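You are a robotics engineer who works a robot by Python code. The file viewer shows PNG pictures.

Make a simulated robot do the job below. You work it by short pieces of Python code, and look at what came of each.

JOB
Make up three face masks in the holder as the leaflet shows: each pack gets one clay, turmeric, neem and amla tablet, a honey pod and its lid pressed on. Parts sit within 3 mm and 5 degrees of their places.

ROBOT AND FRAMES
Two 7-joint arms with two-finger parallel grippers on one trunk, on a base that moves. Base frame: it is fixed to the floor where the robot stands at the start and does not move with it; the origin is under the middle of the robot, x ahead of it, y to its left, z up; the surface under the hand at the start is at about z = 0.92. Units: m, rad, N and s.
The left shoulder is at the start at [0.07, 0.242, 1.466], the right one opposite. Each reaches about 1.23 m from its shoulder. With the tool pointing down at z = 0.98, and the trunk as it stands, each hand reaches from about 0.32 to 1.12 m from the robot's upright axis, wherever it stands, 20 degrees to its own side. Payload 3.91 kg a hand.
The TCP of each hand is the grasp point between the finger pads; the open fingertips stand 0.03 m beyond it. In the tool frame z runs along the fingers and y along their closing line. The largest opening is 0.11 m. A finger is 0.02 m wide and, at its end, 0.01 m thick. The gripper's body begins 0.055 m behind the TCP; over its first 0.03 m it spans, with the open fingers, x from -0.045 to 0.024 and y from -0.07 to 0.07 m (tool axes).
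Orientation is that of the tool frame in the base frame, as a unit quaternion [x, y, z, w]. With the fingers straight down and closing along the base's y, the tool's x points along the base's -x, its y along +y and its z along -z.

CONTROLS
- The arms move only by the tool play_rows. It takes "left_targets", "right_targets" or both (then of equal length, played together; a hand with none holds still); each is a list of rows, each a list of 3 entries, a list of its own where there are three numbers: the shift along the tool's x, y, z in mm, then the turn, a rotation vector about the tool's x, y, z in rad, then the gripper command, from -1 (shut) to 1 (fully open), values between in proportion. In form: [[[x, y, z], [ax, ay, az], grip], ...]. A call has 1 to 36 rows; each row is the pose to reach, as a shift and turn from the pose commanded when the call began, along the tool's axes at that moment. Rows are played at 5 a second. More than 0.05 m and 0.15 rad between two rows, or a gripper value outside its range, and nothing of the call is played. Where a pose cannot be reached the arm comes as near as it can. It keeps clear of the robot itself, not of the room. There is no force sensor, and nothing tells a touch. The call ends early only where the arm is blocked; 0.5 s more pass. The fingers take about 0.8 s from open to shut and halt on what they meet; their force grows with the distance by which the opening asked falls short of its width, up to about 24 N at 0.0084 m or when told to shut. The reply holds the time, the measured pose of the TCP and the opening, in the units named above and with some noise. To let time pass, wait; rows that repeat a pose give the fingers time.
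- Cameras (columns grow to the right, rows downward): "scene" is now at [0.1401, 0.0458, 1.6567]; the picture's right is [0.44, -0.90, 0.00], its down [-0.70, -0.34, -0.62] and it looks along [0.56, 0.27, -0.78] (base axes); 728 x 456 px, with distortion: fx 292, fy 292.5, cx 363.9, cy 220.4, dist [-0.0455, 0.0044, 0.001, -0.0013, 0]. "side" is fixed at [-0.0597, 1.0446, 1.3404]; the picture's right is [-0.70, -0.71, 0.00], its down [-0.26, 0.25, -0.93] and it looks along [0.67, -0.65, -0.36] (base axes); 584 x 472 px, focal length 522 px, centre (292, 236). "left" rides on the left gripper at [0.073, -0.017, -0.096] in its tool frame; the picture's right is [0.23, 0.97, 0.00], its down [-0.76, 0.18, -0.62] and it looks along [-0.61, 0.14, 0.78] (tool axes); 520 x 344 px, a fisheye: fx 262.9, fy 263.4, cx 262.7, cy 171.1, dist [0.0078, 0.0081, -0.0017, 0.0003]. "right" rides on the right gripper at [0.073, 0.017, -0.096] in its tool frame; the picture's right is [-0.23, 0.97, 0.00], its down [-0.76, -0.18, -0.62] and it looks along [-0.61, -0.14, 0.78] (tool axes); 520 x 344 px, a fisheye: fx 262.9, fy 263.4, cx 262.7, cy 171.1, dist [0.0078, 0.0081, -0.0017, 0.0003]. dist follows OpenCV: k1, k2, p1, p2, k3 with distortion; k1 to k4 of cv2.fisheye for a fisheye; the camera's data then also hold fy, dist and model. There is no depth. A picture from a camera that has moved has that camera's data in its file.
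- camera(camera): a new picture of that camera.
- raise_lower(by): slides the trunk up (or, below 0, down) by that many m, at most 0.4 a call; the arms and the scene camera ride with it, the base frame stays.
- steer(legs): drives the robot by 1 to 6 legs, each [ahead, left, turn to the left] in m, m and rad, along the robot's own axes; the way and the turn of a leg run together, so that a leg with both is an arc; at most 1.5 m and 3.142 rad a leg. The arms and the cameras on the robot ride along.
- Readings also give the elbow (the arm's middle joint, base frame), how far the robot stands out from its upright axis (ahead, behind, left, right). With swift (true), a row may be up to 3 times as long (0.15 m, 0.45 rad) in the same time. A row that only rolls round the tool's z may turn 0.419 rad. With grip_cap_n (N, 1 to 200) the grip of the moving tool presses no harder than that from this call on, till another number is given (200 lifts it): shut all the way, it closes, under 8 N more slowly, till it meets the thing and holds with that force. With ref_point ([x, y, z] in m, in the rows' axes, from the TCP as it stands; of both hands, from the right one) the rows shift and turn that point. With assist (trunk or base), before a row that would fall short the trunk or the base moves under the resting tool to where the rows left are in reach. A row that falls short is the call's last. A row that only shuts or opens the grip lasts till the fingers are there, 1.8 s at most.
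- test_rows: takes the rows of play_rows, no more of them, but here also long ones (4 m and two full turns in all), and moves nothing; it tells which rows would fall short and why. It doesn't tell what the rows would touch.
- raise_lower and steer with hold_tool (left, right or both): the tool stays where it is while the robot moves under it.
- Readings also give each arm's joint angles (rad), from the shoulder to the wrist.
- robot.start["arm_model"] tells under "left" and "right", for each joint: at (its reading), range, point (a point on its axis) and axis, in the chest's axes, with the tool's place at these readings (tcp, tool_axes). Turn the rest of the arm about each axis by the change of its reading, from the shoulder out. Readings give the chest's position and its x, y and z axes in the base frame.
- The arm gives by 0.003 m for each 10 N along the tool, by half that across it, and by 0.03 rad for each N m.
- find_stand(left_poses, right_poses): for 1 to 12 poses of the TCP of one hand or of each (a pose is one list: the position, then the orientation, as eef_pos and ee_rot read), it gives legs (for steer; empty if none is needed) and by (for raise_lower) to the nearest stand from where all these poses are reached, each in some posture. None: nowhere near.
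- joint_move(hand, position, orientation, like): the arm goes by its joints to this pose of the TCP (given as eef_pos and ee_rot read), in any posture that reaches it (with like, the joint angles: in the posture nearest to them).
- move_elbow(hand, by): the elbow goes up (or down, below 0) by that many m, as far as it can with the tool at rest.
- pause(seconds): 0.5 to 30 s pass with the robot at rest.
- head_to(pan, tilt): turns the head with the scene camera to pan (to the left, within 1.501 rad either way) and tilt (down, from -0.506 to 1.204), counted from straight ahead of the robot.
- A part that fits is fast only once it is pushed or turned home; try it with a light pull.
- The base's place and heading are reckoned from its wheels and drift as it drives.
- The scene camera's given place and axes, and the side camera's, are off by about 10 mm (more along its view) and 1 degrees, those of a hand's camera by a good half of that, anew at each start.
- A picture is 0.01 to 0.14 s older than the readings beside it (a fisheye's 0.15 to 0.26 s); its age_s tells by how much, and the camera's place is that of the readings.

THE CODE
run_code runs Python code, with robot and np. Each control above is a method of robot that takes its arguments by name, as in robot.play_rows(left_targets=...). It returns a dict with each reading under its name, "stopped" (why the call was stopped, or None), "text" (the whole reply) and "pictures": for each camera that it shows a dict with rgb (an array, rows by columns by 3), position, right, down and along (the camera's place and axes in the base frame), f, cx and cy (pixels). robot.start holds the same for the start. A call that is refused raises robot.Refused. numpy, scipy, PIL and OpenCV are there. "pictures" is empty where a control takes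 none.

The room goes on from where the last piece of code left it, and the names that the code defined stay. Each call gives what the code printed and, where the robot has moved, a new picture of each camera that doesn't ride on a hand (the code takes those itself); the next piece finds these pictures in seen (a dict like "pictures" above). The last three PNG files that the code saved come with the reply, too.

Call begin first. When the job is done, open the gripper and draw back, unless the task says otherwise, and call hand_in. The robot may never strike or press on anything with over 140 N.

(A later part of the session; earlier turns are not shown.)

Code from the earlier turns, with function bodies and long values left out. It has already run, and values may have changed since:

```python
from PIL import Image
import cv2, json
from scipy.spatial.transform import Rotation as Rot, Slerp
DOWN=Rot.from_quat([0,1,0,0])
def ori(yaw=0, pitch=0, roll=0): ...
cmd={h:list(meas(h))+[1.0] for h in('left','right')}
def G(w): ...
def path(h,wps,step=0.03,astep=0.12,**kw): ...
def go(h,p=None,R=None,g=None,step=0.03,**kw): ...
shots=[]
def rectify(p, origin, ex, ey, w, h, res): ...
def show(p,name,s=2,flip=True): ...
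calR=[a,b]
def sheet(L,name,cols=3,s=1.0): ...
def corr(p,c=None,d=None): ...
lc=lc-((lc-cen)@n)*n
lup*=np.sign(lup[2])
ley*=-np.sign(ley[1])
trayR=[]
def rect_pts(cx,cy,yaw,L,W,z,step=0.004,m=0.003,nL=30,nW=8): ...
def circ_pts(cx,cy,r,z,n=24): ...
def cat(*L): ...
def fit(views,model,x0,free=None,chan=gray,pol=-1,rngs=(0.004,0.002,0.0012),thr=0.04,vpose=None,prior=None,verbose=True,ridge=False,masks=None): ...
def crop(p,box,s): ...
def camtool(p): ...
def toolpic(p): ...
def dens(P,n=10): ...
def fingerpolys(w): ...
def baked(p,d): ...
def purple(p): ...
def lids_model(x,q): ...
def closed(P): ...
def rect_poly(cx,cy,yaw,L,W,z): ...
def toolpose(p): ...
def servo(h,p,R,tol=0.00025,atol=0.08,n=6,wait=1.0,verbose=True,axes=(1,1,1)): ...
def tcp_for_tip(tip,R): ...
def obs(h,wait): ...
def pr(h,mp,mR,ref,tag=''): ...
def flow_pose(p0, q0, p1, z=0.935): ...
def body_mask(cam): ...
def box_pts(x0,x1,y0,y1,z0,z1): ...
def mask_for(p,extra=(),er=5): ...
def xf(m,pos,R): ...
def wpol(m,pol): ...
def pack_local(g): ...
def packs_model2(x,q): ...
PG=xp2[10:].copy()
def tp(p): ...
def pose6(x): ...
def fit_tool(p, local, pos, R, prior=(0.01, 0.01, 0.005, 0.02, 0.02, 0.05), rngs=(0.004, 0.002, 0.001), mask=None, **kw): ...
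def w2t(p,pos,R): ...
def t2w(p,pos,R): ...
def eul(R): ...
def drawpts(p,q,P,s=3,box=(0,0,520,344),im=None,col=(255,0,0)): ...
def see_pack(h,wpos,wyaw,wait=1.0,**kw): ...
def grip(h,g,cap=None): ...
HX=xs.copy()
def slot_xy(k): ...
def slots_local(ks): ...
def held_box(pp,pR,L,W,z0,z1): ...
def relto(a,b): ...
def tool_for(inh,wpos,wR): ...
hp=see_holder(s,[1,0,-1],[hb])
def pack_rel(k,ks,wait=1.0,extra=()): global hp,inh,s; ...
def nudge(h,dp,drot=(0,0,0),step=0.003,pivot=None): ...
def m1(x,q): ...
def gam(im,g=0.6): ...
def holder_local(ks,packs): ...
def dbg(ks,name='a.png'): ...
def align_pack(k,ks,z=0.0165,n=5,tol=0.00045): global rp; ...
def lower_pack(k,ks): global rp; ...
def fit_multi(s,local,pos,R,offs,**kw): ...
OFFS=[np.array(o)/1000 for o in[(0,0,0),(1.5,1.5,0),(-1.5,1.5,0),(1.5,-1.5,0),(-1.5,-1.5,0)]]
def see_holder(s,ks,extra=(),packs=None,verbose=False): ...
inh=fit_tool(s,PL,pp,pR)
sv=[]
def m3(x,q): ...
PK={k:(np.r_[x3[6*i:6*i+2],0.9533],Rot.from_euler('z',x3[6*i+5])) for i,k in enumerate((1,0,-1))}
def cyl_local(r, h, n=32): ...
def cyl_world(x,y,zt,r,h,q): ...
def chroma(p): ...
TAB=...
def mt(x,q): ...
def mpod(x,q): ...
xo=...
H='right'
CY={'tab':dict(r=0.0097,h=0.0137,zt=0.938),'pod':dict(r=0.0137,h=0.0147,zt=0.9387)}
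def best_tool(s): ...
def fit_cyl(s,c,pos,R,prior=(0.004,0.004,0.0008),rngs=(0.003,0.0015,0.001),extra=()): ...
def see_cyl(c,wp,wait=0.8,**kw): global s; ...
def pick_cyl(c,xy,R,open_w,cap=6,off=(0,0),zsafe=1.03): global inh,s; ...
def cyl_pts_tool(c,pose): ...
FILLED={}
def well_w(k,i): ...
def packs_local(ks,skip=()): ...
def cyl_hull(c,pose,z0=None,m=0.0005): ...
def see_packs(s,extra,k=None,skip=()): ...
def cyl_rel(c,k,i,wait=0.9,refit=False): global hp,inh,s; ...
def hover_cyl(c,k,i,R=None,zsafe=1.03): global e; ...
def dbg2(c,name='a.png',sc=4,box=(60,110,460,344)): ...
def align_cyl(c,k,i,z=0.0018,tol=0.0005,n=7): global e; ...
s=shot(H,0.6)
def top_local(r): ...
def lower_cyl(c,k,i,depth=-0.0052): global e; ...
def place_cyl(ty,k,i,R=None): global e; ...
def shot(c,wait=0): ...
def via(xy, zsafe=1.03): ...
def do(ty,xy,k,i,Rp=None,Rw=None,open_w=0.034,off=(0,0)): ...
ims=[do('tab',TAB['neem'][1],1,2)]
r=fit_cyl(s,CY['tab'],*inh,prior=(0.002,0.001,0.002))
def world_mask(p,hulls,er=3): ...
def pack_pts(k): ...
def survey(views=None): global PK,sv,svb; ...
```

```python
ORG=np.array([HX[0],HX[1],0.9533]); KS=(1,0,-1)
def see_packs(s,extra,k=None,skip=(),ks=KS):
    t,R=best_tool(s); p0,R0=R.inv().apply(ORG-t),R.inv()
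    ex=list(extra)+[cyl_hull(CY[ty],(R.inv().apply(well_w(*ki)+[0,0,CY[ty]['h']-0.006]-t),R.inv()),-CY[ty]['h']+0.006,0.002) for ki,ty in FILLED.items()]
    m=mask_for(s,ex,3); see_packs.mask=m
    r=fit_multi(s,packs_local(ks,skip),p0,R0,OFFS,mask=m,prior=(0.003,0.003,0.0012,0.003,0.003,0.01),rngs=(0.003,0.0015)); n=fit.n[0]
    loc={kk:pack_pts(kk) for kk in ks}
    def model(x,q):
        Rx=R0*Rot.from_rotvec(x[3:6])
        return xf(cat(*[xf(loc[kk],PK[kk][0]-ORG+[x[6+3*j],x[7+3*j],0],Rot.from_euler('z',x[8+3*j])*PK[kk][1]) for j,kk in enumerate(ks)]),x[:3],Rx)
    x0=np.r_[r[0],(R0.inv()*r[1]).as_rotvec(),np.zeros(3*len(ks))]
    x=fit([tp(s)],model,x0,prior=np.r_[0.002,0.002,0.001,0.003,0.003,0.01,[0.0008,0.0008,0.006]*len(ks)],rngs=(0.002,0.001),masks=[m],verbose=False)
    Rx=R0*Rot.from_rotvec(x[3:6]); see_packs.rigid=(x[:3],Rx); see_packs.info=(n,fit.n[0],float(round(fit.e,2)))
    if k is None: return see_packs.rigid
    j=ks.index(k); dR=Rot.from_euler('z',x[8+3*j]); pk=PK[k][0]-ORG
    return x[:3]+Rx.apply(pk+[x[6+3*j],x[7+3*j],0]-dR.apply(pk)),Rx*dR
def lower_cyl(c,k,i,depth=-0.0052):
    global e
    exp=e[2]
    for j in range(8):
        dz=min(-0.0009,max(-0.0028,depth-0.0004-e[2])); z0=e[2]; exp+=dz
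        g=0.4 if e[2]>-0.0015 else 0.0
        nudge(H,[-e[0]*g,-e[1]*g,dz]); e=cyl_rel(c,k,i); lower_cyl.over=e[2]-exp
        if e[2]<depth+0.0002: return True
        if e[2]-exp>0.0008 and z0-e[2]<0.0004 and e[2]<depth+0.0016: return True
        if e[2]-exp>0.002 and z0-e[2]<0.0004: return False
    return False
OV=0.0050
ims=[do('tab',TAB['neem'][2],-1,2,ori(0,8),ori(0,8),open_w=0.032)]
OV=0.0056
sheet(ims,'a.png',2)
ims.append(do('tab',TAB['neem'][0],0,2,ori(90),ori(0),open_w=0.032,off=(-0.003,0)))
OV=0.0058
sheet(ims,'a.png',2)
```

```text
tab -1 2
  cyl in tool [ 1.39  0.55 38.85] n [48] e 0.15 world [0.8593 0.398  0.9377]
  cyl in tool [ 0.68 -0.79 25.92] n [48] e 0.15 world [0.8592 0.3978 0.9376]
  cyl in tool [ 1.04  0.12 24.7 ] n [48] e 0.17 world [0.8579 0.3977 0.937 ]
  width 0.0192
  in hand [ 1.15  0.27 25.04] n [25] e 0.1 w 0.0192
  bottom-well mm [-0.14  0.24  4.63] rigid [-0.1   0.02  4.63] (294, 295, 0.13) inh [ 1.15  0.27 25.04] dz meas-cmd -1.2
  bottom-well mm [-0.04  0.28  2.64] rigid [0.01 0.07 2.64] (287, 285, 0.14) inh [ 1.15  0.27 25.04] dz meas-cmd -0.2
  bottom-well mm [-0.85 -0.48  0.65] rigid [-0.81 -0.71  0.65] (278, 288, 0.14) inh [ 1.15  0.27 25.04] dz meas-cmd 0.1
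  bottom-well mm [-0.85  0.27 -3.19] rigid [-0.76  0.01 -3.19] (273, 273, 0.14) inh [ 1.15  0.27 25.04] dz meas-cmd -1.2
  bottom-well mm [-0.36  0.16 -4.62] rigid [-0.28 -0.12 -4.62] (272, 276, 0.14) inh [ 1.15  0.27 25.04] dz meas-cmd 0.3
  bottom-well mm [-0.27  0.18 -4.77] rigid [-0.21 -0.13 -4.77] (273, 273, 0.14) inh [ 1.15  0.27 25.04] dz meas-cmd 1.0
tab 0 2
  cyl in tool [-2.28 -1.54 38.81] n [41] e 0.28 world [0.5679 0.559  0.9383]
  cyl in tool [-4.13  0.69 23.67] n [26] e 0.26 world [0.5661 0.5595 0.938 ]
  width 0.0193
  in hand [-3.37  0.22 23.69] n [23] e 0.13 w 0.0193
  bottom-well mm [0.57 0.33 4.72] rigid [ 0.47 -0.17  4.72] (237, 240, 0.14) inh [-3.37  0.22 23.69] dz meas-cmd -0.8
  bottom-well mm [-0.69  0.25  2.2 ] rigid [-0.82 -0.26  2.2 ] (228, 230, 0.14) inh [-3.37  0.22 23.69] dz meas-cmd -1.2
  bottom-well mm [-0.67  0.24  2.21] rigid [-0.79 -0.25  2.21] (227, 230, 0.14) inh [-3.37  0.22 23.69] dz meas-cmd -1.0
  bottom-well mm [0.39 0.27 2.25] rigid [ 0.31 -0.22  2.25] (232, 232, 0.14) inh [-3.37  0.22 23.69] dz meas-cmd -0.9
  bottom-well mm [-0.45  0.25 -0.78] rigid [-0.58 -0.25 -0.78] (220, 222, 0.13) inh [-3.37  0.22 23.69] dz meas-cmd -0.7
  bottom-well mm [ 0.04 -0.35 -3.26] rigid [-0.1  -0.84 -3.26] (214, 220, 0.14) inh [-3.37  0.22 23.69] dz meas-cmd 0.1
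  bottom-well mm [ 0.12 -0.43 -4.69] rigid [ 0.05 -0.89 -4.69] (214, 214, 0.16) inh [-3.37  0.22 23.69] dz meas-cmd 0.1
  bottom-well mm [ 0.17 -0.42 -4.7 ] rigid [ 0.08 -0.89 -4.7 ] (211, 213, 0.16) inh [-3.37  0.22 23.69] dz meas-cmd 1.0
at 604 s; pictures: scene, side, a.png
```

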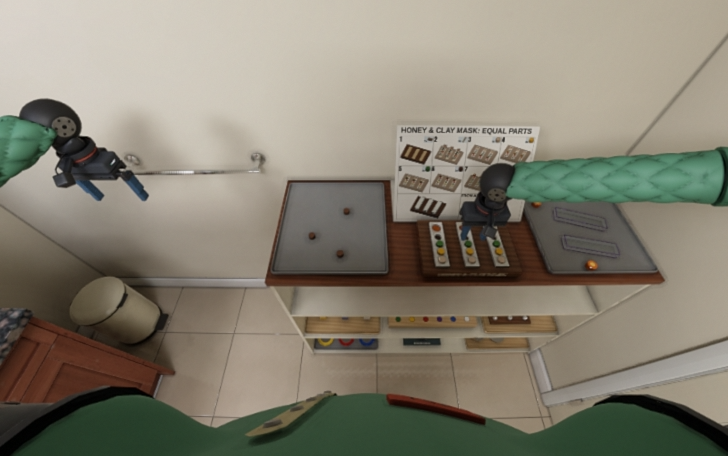

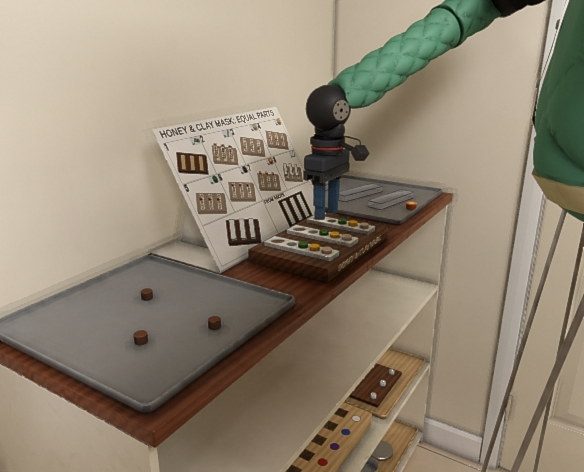

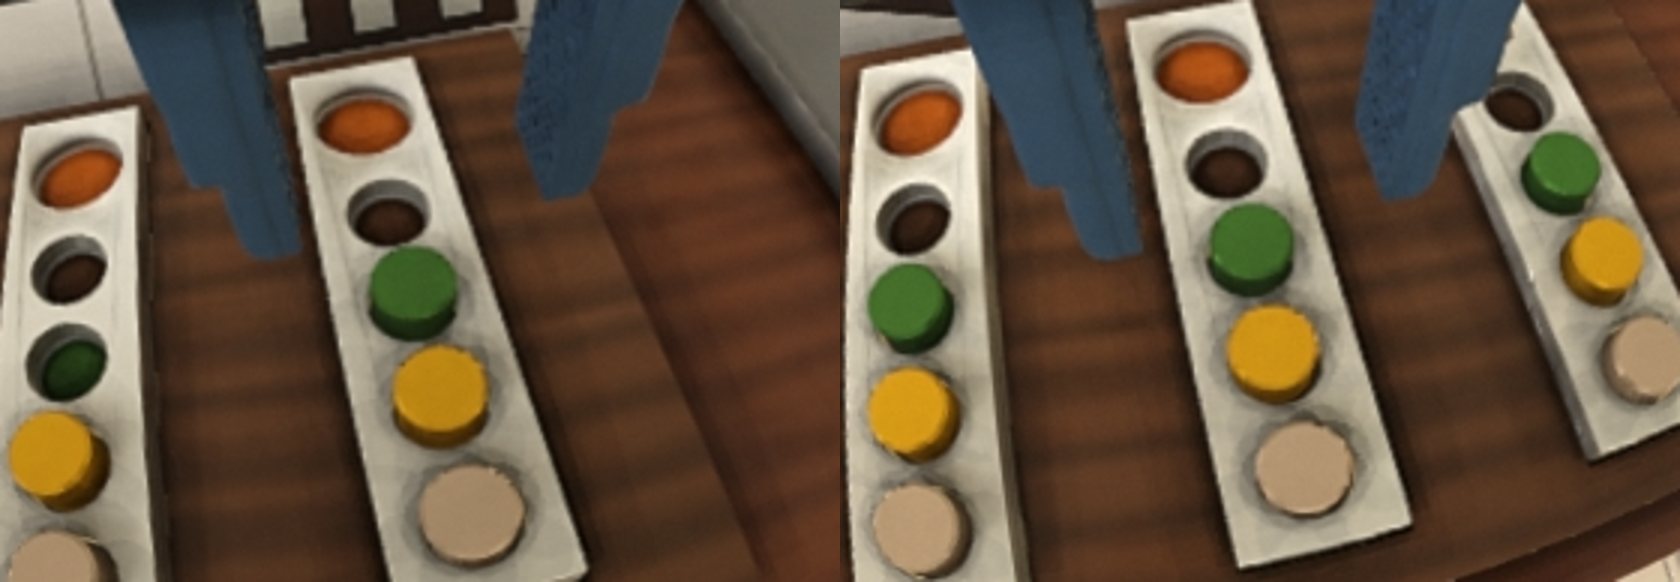

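```python
OV=0.0055
ims=[]
for j,k in((0,-1),(1,0),(2,1)):
    ims.append(do('tab',TAB['amla'][j],k,3)); sheet(ims,'a.png',2)
survey(); sheet(sv,'b.png',2,1.6)
```

```text
tab -1 3
  cyl in tool [-1.6   0.37 37.64] n [48] e 0.16 world [0.5852 0.3782 0.9383]
  cyl in tool [ 1.64  0.19 24.47] n [44] e 0.31 world [0.5845 0.3784 0.9381]
  cyl in tool [ 0.17 -0.31 25.24] n [45] e 0.18 world [0.585  0.3784 0.938 ]
  width 0.0197
  in hand [ 0.27  0.14 25.23] n [24] e 0.13 w 0.0197
  bottom-well mm [ 0.01 -1.9   5.64] rigid [-0.09 -1.4   5.64] (251, 253, 0.15) inh [ 0.27  0.14 25.23] dz meas-cmd -0.8
  bottom-well mm [ 0.97 -0.46  2.78] rigid [0.58 0.15 2.78] (243, 245, 0.17) inh [ 0.27  0.14 25.23] dz meas-cmd -1.1
  bottom-well mm [-0.89  0.47  2.77] rigid [-0.76  1.06  2.77] (247, 245, 0.16) inh [ 0.27  0.14 25.23] dz meas-cmd 0.4
  bottom-well mm [-0.74  0.46  1.73] rigid [-0.62  1.07  1.73] (244, 243, 0.17) inh [ 0.27  0.14 25.23] dz meas-cmd -0.7
  bottom-well mm [0.74 0.39 1.95] rigid [0.44 1.   1.95] (240, 239, 0.16) inh [ 0.27  0.14 25.23] dz meas-cmd -1.2
  bottom-well mm [-0.75 -0.68  1.72] rigid [-0.67 -0.03  1.72] (248, 249, 0.15) inh [ 0.27  0.14 25.23] dz meas-cmd -0.6
  bottom-well mm [-0.79  0.26  1.74] rigid [-0.63  0.94  1.74] (248, 245, 0.17) inh [ 0.27  0.14 25.23] dz meas-cmd -0.6
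  bottom-well mm [-0.3  -0.74  1.86] rigid [-0.39 -0.07  1.86] (245, 246, 0.16) inh [ 0.27  0.14 25.23] dz meas-cmd -0.8
Traceback (most recent call last):
  File "code55", line 5, in <module>
    ims.append(do('tab',TAB['amla'][j],k,3)); sheet(ims,'a.png',2)
               ~~^^^^^^^^^^^^^^^^^^^^^^^^^^
  File "code49", line 10, in do
    print(ty,k,i); via(xy); pick_cyl(CY[ty],xy,Rp,open_w,off=off); via(well_w(k,i)[:2]); return place_cyl(ty,k,i,Rw)
                                                                                                ~~~~~~~~~^^^^^^^^^^^
  File "code48", line 17, in place_cyl
    assert align_cyl(c,k,i),'not aligned'
           ~~~~~~~~~^^^^^^^
AssertionError: not aligned
at 634 s; pictures: scene, side
```

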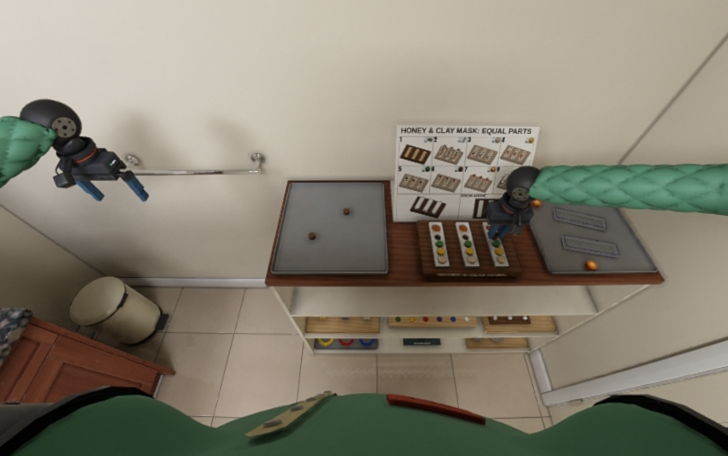

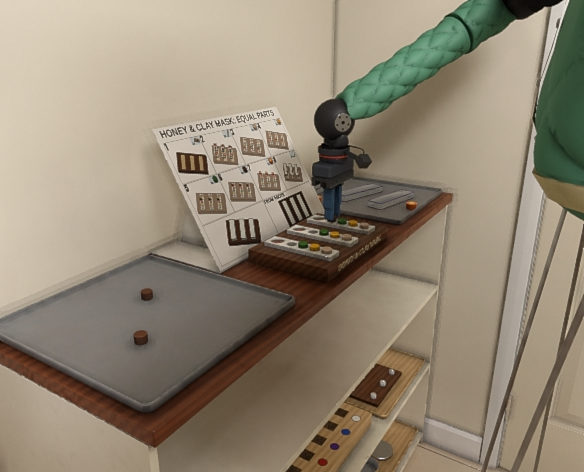

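```python
rng=np.random.default_rng(1)
def align_cyl(c,k,i,z=0.0018,tol=0.0005,n=18):
    global e
    acc=np.zeros(3)
    for j in range(n):
        if np.linalg.norm(e[:2])<tol*(1+0.03*j) and e[2]<z+0.0015: return True
        assert np.linalg.norm(e[:2])<0.005
        g=0.8 if j==0 else 0.5
        dr=np.zeros(3)
        if j>=2: new=rng.normal(0,0.002,3); dr=new-acc; acc=new
        nudge(H,[-e[0]*g,-e[1]*g,(z-e[2])*(0.8 if j==0 else 0.4)],dr); e=cyl_rel(c,k,i)
    return False
def finish_cyl(ty,k,i,depth=-0.0052,tol=0.0005):
    c=CY[ty]
    assert align_cyl(c,k,i,tol=tol),'not aligned'
    assert lower_cyl(c,k,i,depth),'not down'
    if lower_cyl.over>0.001: nudge(H,[0,0,lower_cyl.over-0.0008])
    grip(H,G(2*c['r']+0.008)); FILLED[(k,i)]=ty
    path(H,[(cmd[H][0]+[0,0,0.012],None,None,0.004),(np.r_[cmd[H][0][:2],1.03],None,G(0.045),0.015)])
    return crop(shot(H,0.5),(120,150,400,344),3)
def place_cyl(ty,k,i,R=None):
    hover_cyl(CY[ty],k,i,R); return finish_cyl(ty,k,i)
ims=[finish_cyl('tab',-1,3)]; sheet(ims,'a.png',2)
for j,k in((1,0),(2,1)):
    ims.append(do('tab',TAB['amla'][j],k,3)); sheet(ims,'a.png',2)
survey(); sheet(sv,'b.png',2,1.6)
```

```text
bottom-well mm [0.38 0.25 1.81] rigid [0.48 0.92 1.81] (244, 247, 0.15) inh [ 0.27  0.14 25.23] dz meas-cmd -0.7
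  bottom-well mm [-0.05 -0.03 -0.52] rigid [ 0.11  0.57 -0.52] (244, 247, 0.16) inh [ 0.27  0.14 25.23] dz meas-cmd -0.4
  bottom-well mm [ 0.03 -0.21 -3.61] rigid [ 0.13  0.38 -3.61] (248, 245, 0.16) inh [ 0.27  0.14 25.23] dz meas-cmd 0.3
  bottom-well mm [-0.09 -0.31 -4.32] rigid [ 0.11  0.36 -4.32] (237, 236, 0.17) inh [ 0.27  0.14 25.23] dz meas-cmd 0.5
  bottom-well mm [ 0.06 -0.14 -5.09] rigid [ 0.17  0.44 -5.09] (236, 236, 0.16) inh [ 0.27  0.14 25.23] dz meas-cmd 2.0
tab 0 3
  cyl in tool [-0.81  0.81 37.44] n [48] e 0.29 world [0.6489 0.4695 0.9387]
  cyl in tool [ 0.48  0.06 24.8 ] n [47] e 0.17 world [0.6491 0.4698 0.9384]
  width 0.0191
  in hand [-0.16  0.19 24.94] n [21] e 0.14 w 0.0191
  bottom-well mm [-0.55  0.45  4.84] rigid [-0.55 -0.09  4.84] (239, 235, 0.14) inh [-0.16  0.19 24.94] dz meas-cmd -0.7
  bottom-well mm [ 0.4  -0.62  2.83] rigid [ 0.44 -1.16  2.83] (238, 234, 0.13) inh [-0.16  0.19 24.94] dz meas-cmd -0.8
  bottom-well mm [ 0.37 -0.61  2.84] rigid [ 0.47 -1.16  2.84] (234, 232, 0.14) inh [-0.16  0.19 24.94] dz meas-cmd -0.4
  bottom-well mm [-0.17  0.44  1.72] rigid [-0.26 -0.11  1.72] (236, 236, 0.14) inh [-0.16  0.19 24.94] dz meas-cmd -0.4
  bottom-well mm [-0.07  0.31 -1.43] rigid [-0.15 -0.17 -1.43] (231, 230, 0.13) inh [-0.16  0.19 24.94] dz meas-cmd -1.9
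  bottom-well mm [ 0.02  0.28 -4.02] rigid [ 0.01 -0.24 -4.02] (235, 232, 0.13) inh [-0.16  0.19 24.94] dz meas-cmd -1.0
  bottom-well mm [-0.01  0.25 -4.75] rigid [ 0.11 -0.3  -4.75] (237, 232, 0.13) inh [-0.16  0.19 24.94] dz meas-cmd -0.2
  bottom-well mm [ 0.11  0.29 -4.89] rigid [ 0.26 -0.23 -4.89] (230, 229, 0.14) inh [-0.16  0.19 24.94] dz meas-cmd 0.5
tab 1 3
  cyl in tool [-0.15 -0.07 38.13] n [48] e 0.17 world [0.7472 0.3668 0.938 ]
  cyl in tool [-0.15  0.49 23.71] n [48] e 0.16 world [0.7477 0.367  0.9382]
  width 0.0194
  in hand [-0.47  0.24 23.87] n [22] e 0.14 w 0.0194
  bottom-well mm [1.14 0.44 2.99] rigid [1.02 0.25 2.99] (210, 209, 0.12) inh [-0.47  0.24 23.87] dz meas-cmd -3.0
  bottom-well mm [-0.68 -0.61  2.87] rigid [-0.81 -0.77  2.87] (211, 210, 0.13) inh [-0.47  0.24 23.87] dz meas-cmd -1.1
  bottom-well mm [-0.45  0.33  2.63] rigid [-0.58  0.14  2.63] (209, 209, 0.1) inh [-0.47  0.24 23.87] dz meas-cmd -1.3
  bottom-well mm [-0.28  0.3   1.63] rigid [-0.4   0.21  1.63] (211, 210, 0.13) inh [-0.47  0.24 23.87] dz meas-cmd -1.9
  bottom-well mm [-0.24  0.35 -0.51] rigid [-0.34  0.19 -0.51] (211, 205, 0.12) inh [-0.47  0.24 23.87] dz meas-cmd -1.9
  bottom-well mm [ 0.01  0.32 -2.66] rigid [-0.17  0.18 -2.66] (210, 203, 0.12) inh [-0.47  0.24 23.87] dz meas-cmd -1.4
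  bottom-well mm [-0.03  0.27 -4.93] rigid [-0.13  0.2  -4.93] (201, 201, 0.11) inh [-0.47  0.24 23.87] dz meas-cmd -1.0
  bottom-well mm [ 0.07  0.28 -5.01] rigid [-0.03  0.22 -5.01] (194, 198, 0.1) inh [-0.47  0.24 23.87] dz meas-cmd -0.1
n [271, 269, 243, 262] med px 0.15
pack 1 [0.6106 0.0847] moved [-0.35 -0.18] off slot [1.03 0.35] yaw -0.05 z 0.9532
pack 0 [ 0.6103 -0.0004] moved [-0.79 -0.14] off slot [0.4  0.72] yaw 0.29 z 0.9532
pack -1 [ 0.6108 -0.086 ] moved [-0.83  1.36] off slot [0.51 0.61] yaw 0.24 z 0.9532
   (-1, 0) tab top rel. well mm [-0.1  0.9  7.7] [8, 25, 27, 29] 0.26
   (-1, 1) tab top rel. well mm [ 0.9 -0.   7.9] [18, 25, 26, 29] 0.14
   (-1, 2) tab top rel. well mm [ 1.  -0.4  8.5] [4, 15, 25, 25] 0.2
   (-1, 3) tab top rel. well mm [ 0.9 -0.3  8.5] [0, 0, 25, 26] 0.12
   (0, 0) tab top rel. well mm [-0.1  1.2  8. ] [26, 27, 27, 21] 0.24
   (0, 1) tab top rel. well mm [1.  1.  7.5] [25, 26, 26, 25] 0.13
   (0, 2) tab top rel. well mm [ 0.7 -0.6  7.9] [25, 26, 24, 26] 0.22
   (0, 3) tab top rel. well mm [1.  0.2 7.7] [26, 26, 17, 25] 0.19
   (1, 0) tab top rel. well mm [ 0.4 -0.   7.2] [26, 26, 22, 17] 0.26
   (1, 1) tab top rel. well mm [ 0.5 -0.3  7.5] [28, 26, 25, 12] 0.13
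   (1, 2) tab top rel. well mm [ 0.6 -0.9  8.1] [27, 25, 24, 3] 0.15
   (1, 3) tab top rel. well mm [ 0.1 -0.1  7.8] [27, 14, 23, 0] 0.24
at 728 s; pictures: scene, side, a.png, b.png
```

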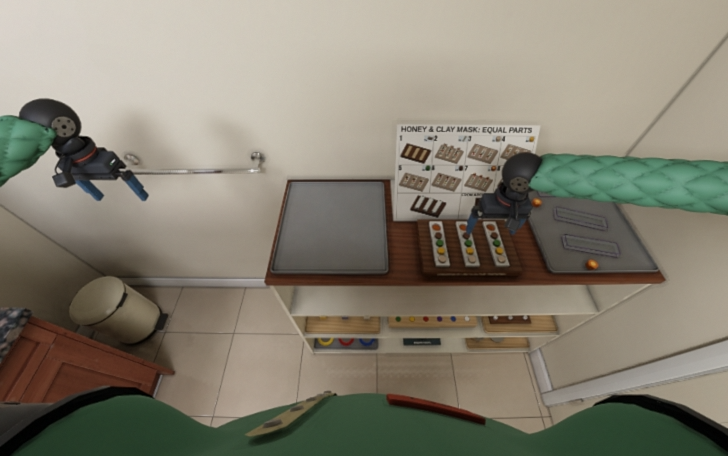

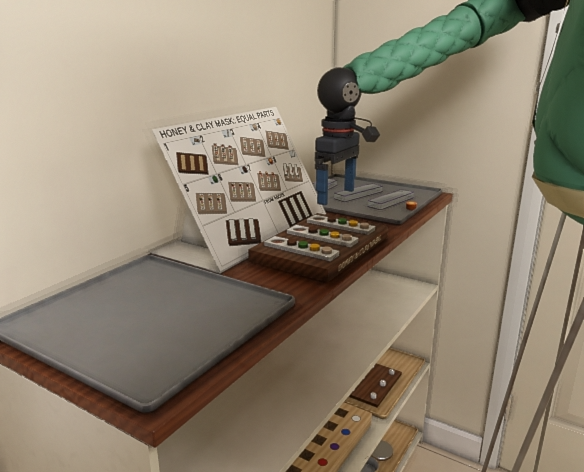

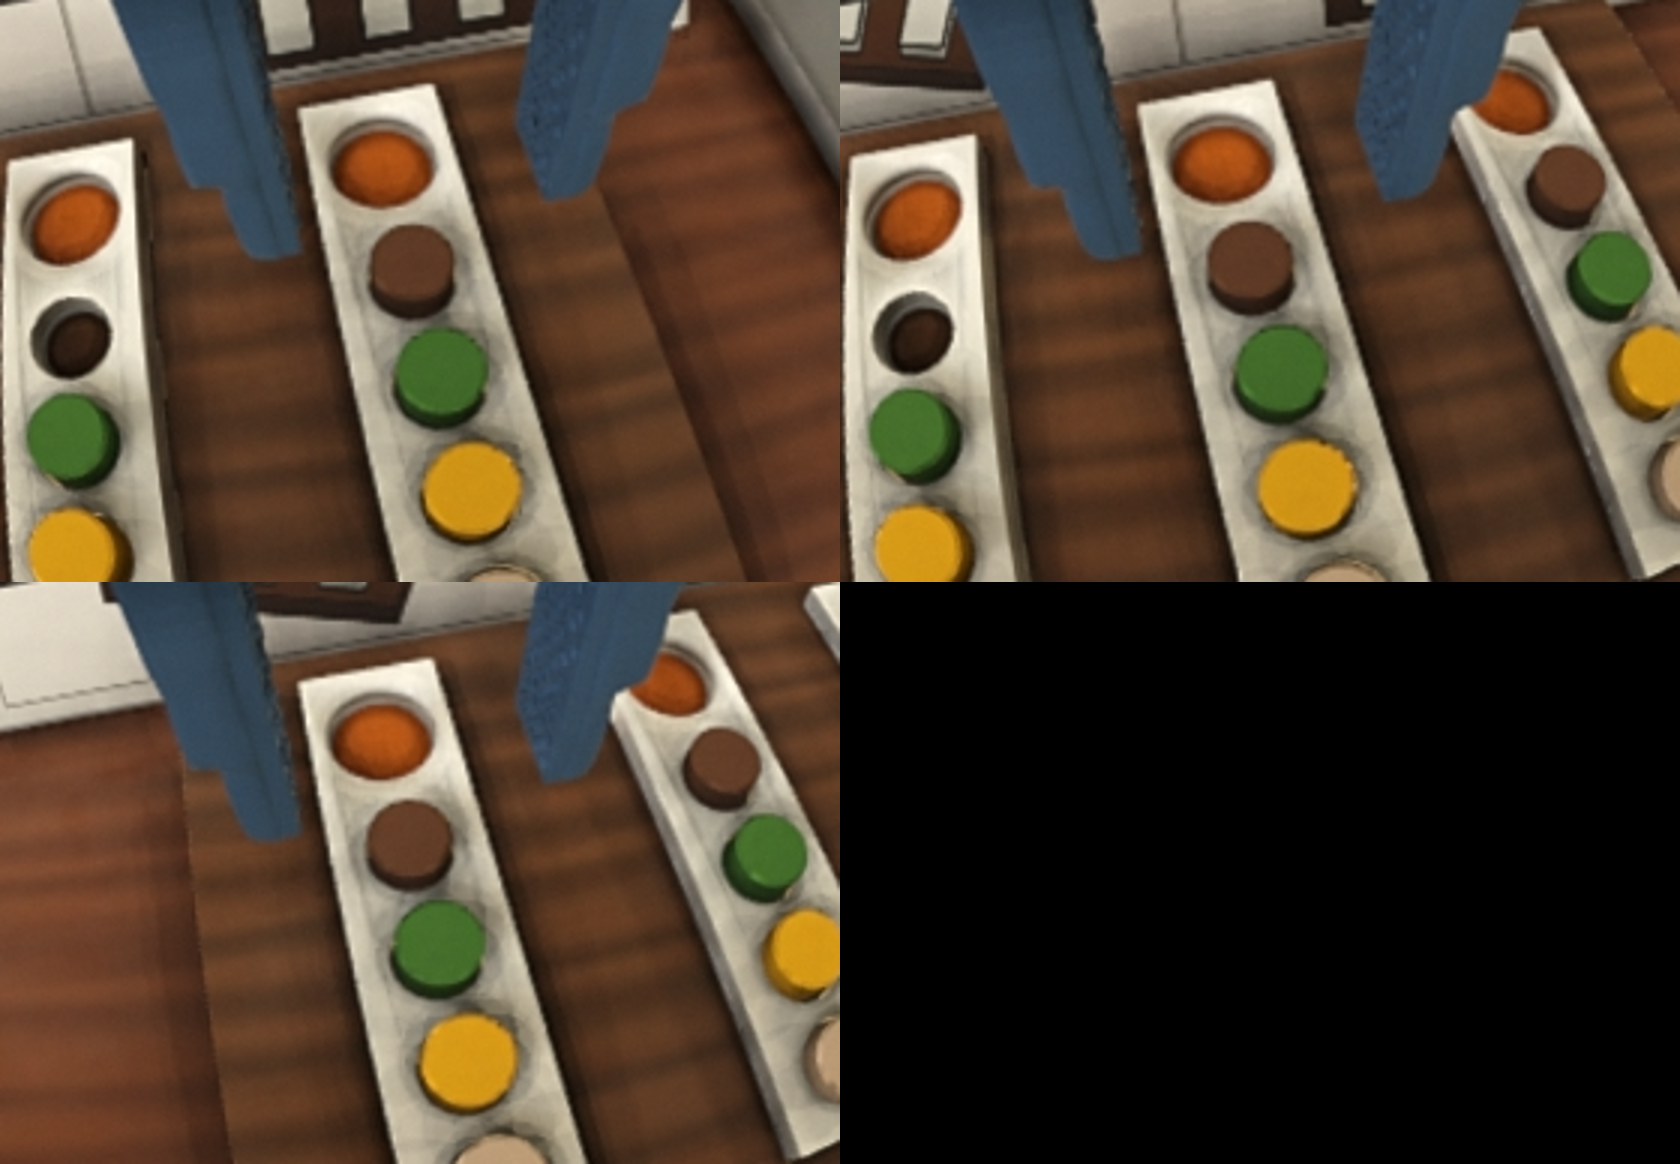

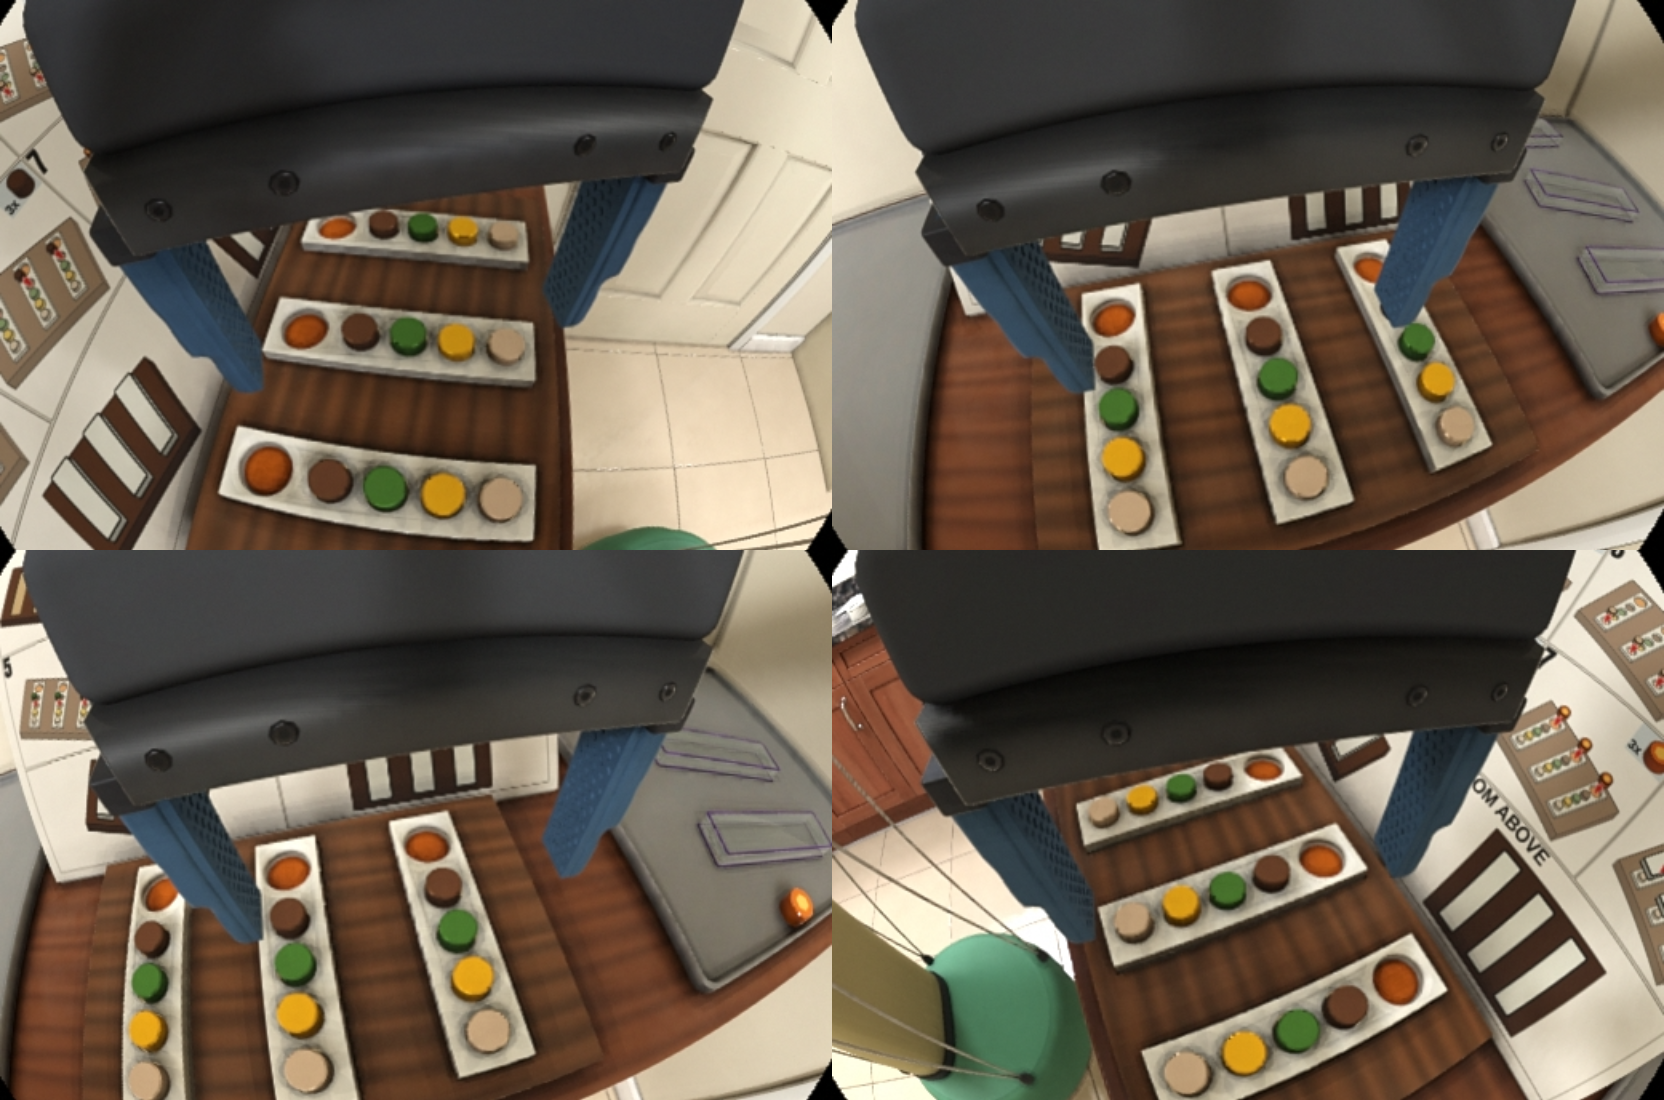

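```python
ims=[]
for p in (calR[4],calR[5],calR[6]):
    im=rectify(corr(p),lc+ley*0.20,ley,-lup,0.10,0.36,0.0004).copy()
    for k in range(0,250,25): cv2.line(im,(k,0),(k,900),(255,0,0),1) if k==125 else cv2.line(im,(k,440),(k,460),(255,0,0),1)
    ims.append(im)
print(lc+ley*0.20)
Image.fromarray(np.hstack(ims)).save('a.png')
path(H,[([0.64,-0.33,1.06],ori(0),1),([0.76,-0.36,1.06],ori(55,15),1)])
s=shot(H,1.5); show(s,'b.png',3); cs=s
```

```text
[ 0.7988 -0.2132  1.0638]
at 734 s; pictures: scene, side, a.png, b.png
```

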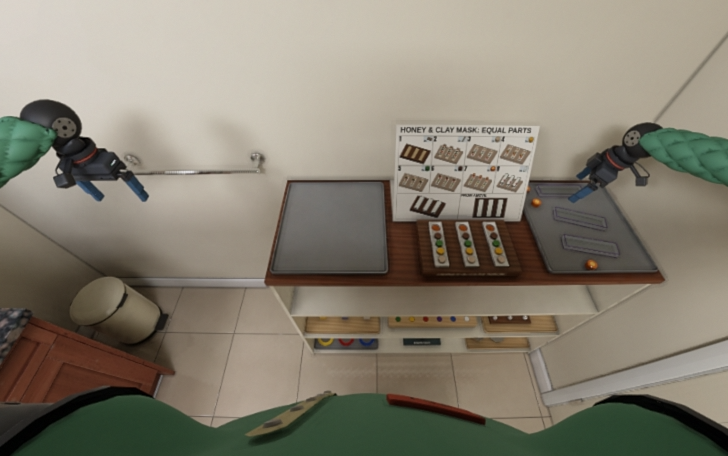

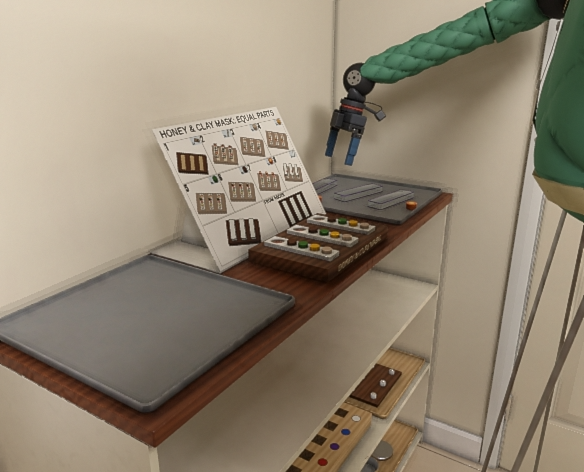

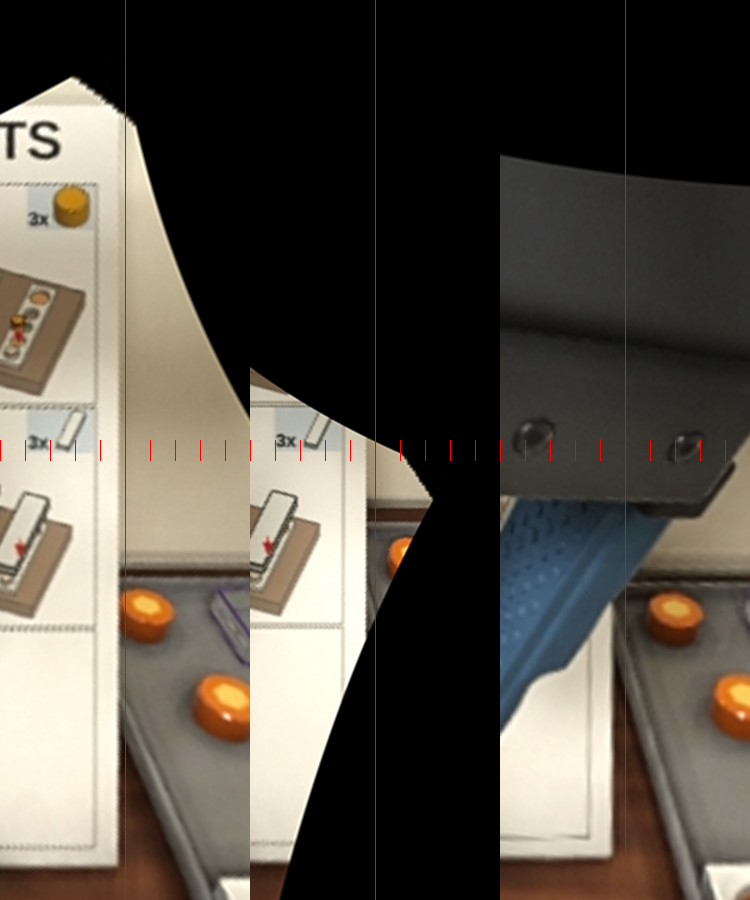

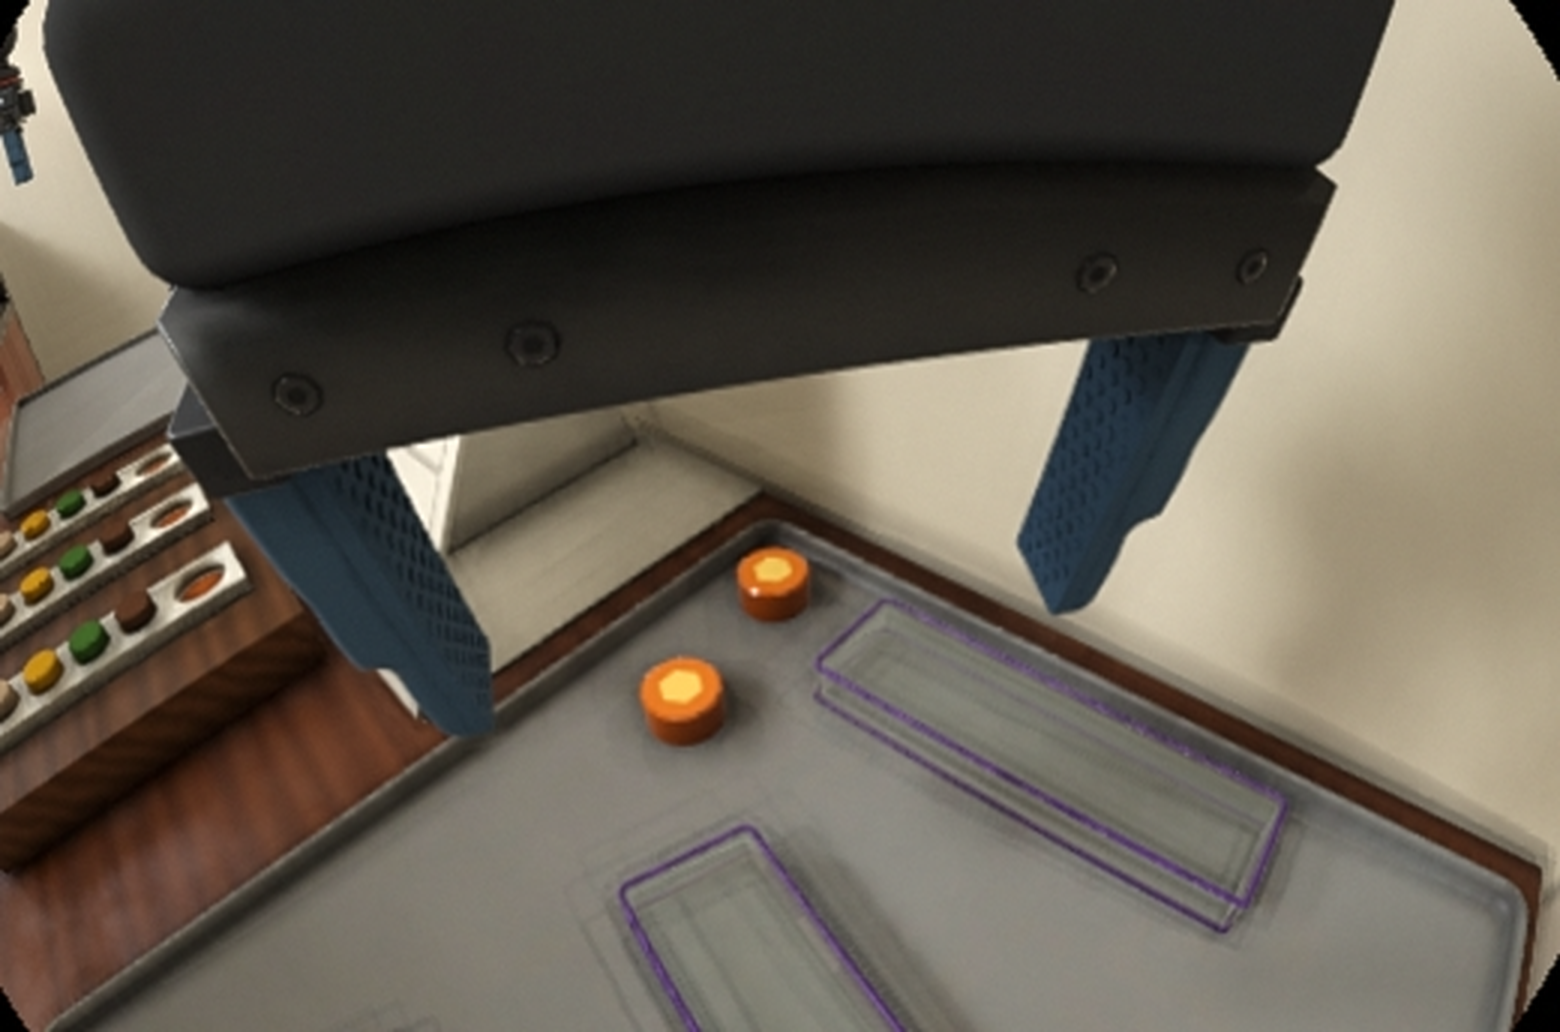

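```python
vs=trayR+[cs]
xo=fit(vs,mpod,xo,chan=chroma,pol=0,vpose=(0.0007,0.0015),masks=[mask_for(p) for p in vs],rngs=(0.003,0.0012)); print(xo)
POD=[xo[0:2],xo[2:4],xo[4:6]]
CY['pod'].update(r=xo[7],h=0.0147,zt=0.9388)
go(H,[0.66,-0.37,1.05],ori(0))
OV=0.0058
pick_cyl(CY['pod'],POD[0],ori(0),0.042)
im1=drawpts(s,tp(s),cyl_pts_tool(CY['pod'],inh),8,(180,150,340,280)); Image.fromarray(im1).save('b.png')
hover_cyl(CY['pod'],1,4); dbg2(CY['pod'],'a.png',4,(100,90,520,344))
```

```text
n [28, 0, 49, 57, 19, 64] med px 0.12
[ 0.5385 -0.3678  0.7874 -0.2834  0.8518 -0.2667  0.9381  0.0137  0.0148]
  cyl in tool [-0.42  0.93 37.1 ] n [19] e 0.44 world [ 0.5385 -0.3663  0.939 ]
  cyl in tool [-0.41  1.89 25.07] n [19] e 0.33 world [ 0.5387 -0.3646  0.9388]
  cyl in tool [-0.29  1.02 24.94] n [17] e 0.4 world [ 0.5386 -0.3643  0.939 ]
  width 0.027
  in hand [-1.32  0.24 24.86] n [7] e 0.26 w 0.027
  bottom-well mm [0.58 0.2  5.05] rigid [0.39 0.33 5.05] (184, 182, 0.1) inh [-1.32  0.24 24.86] dz meas-cmd -1.3
at 755 s; pictures: scene, side, b.png, a.png
```

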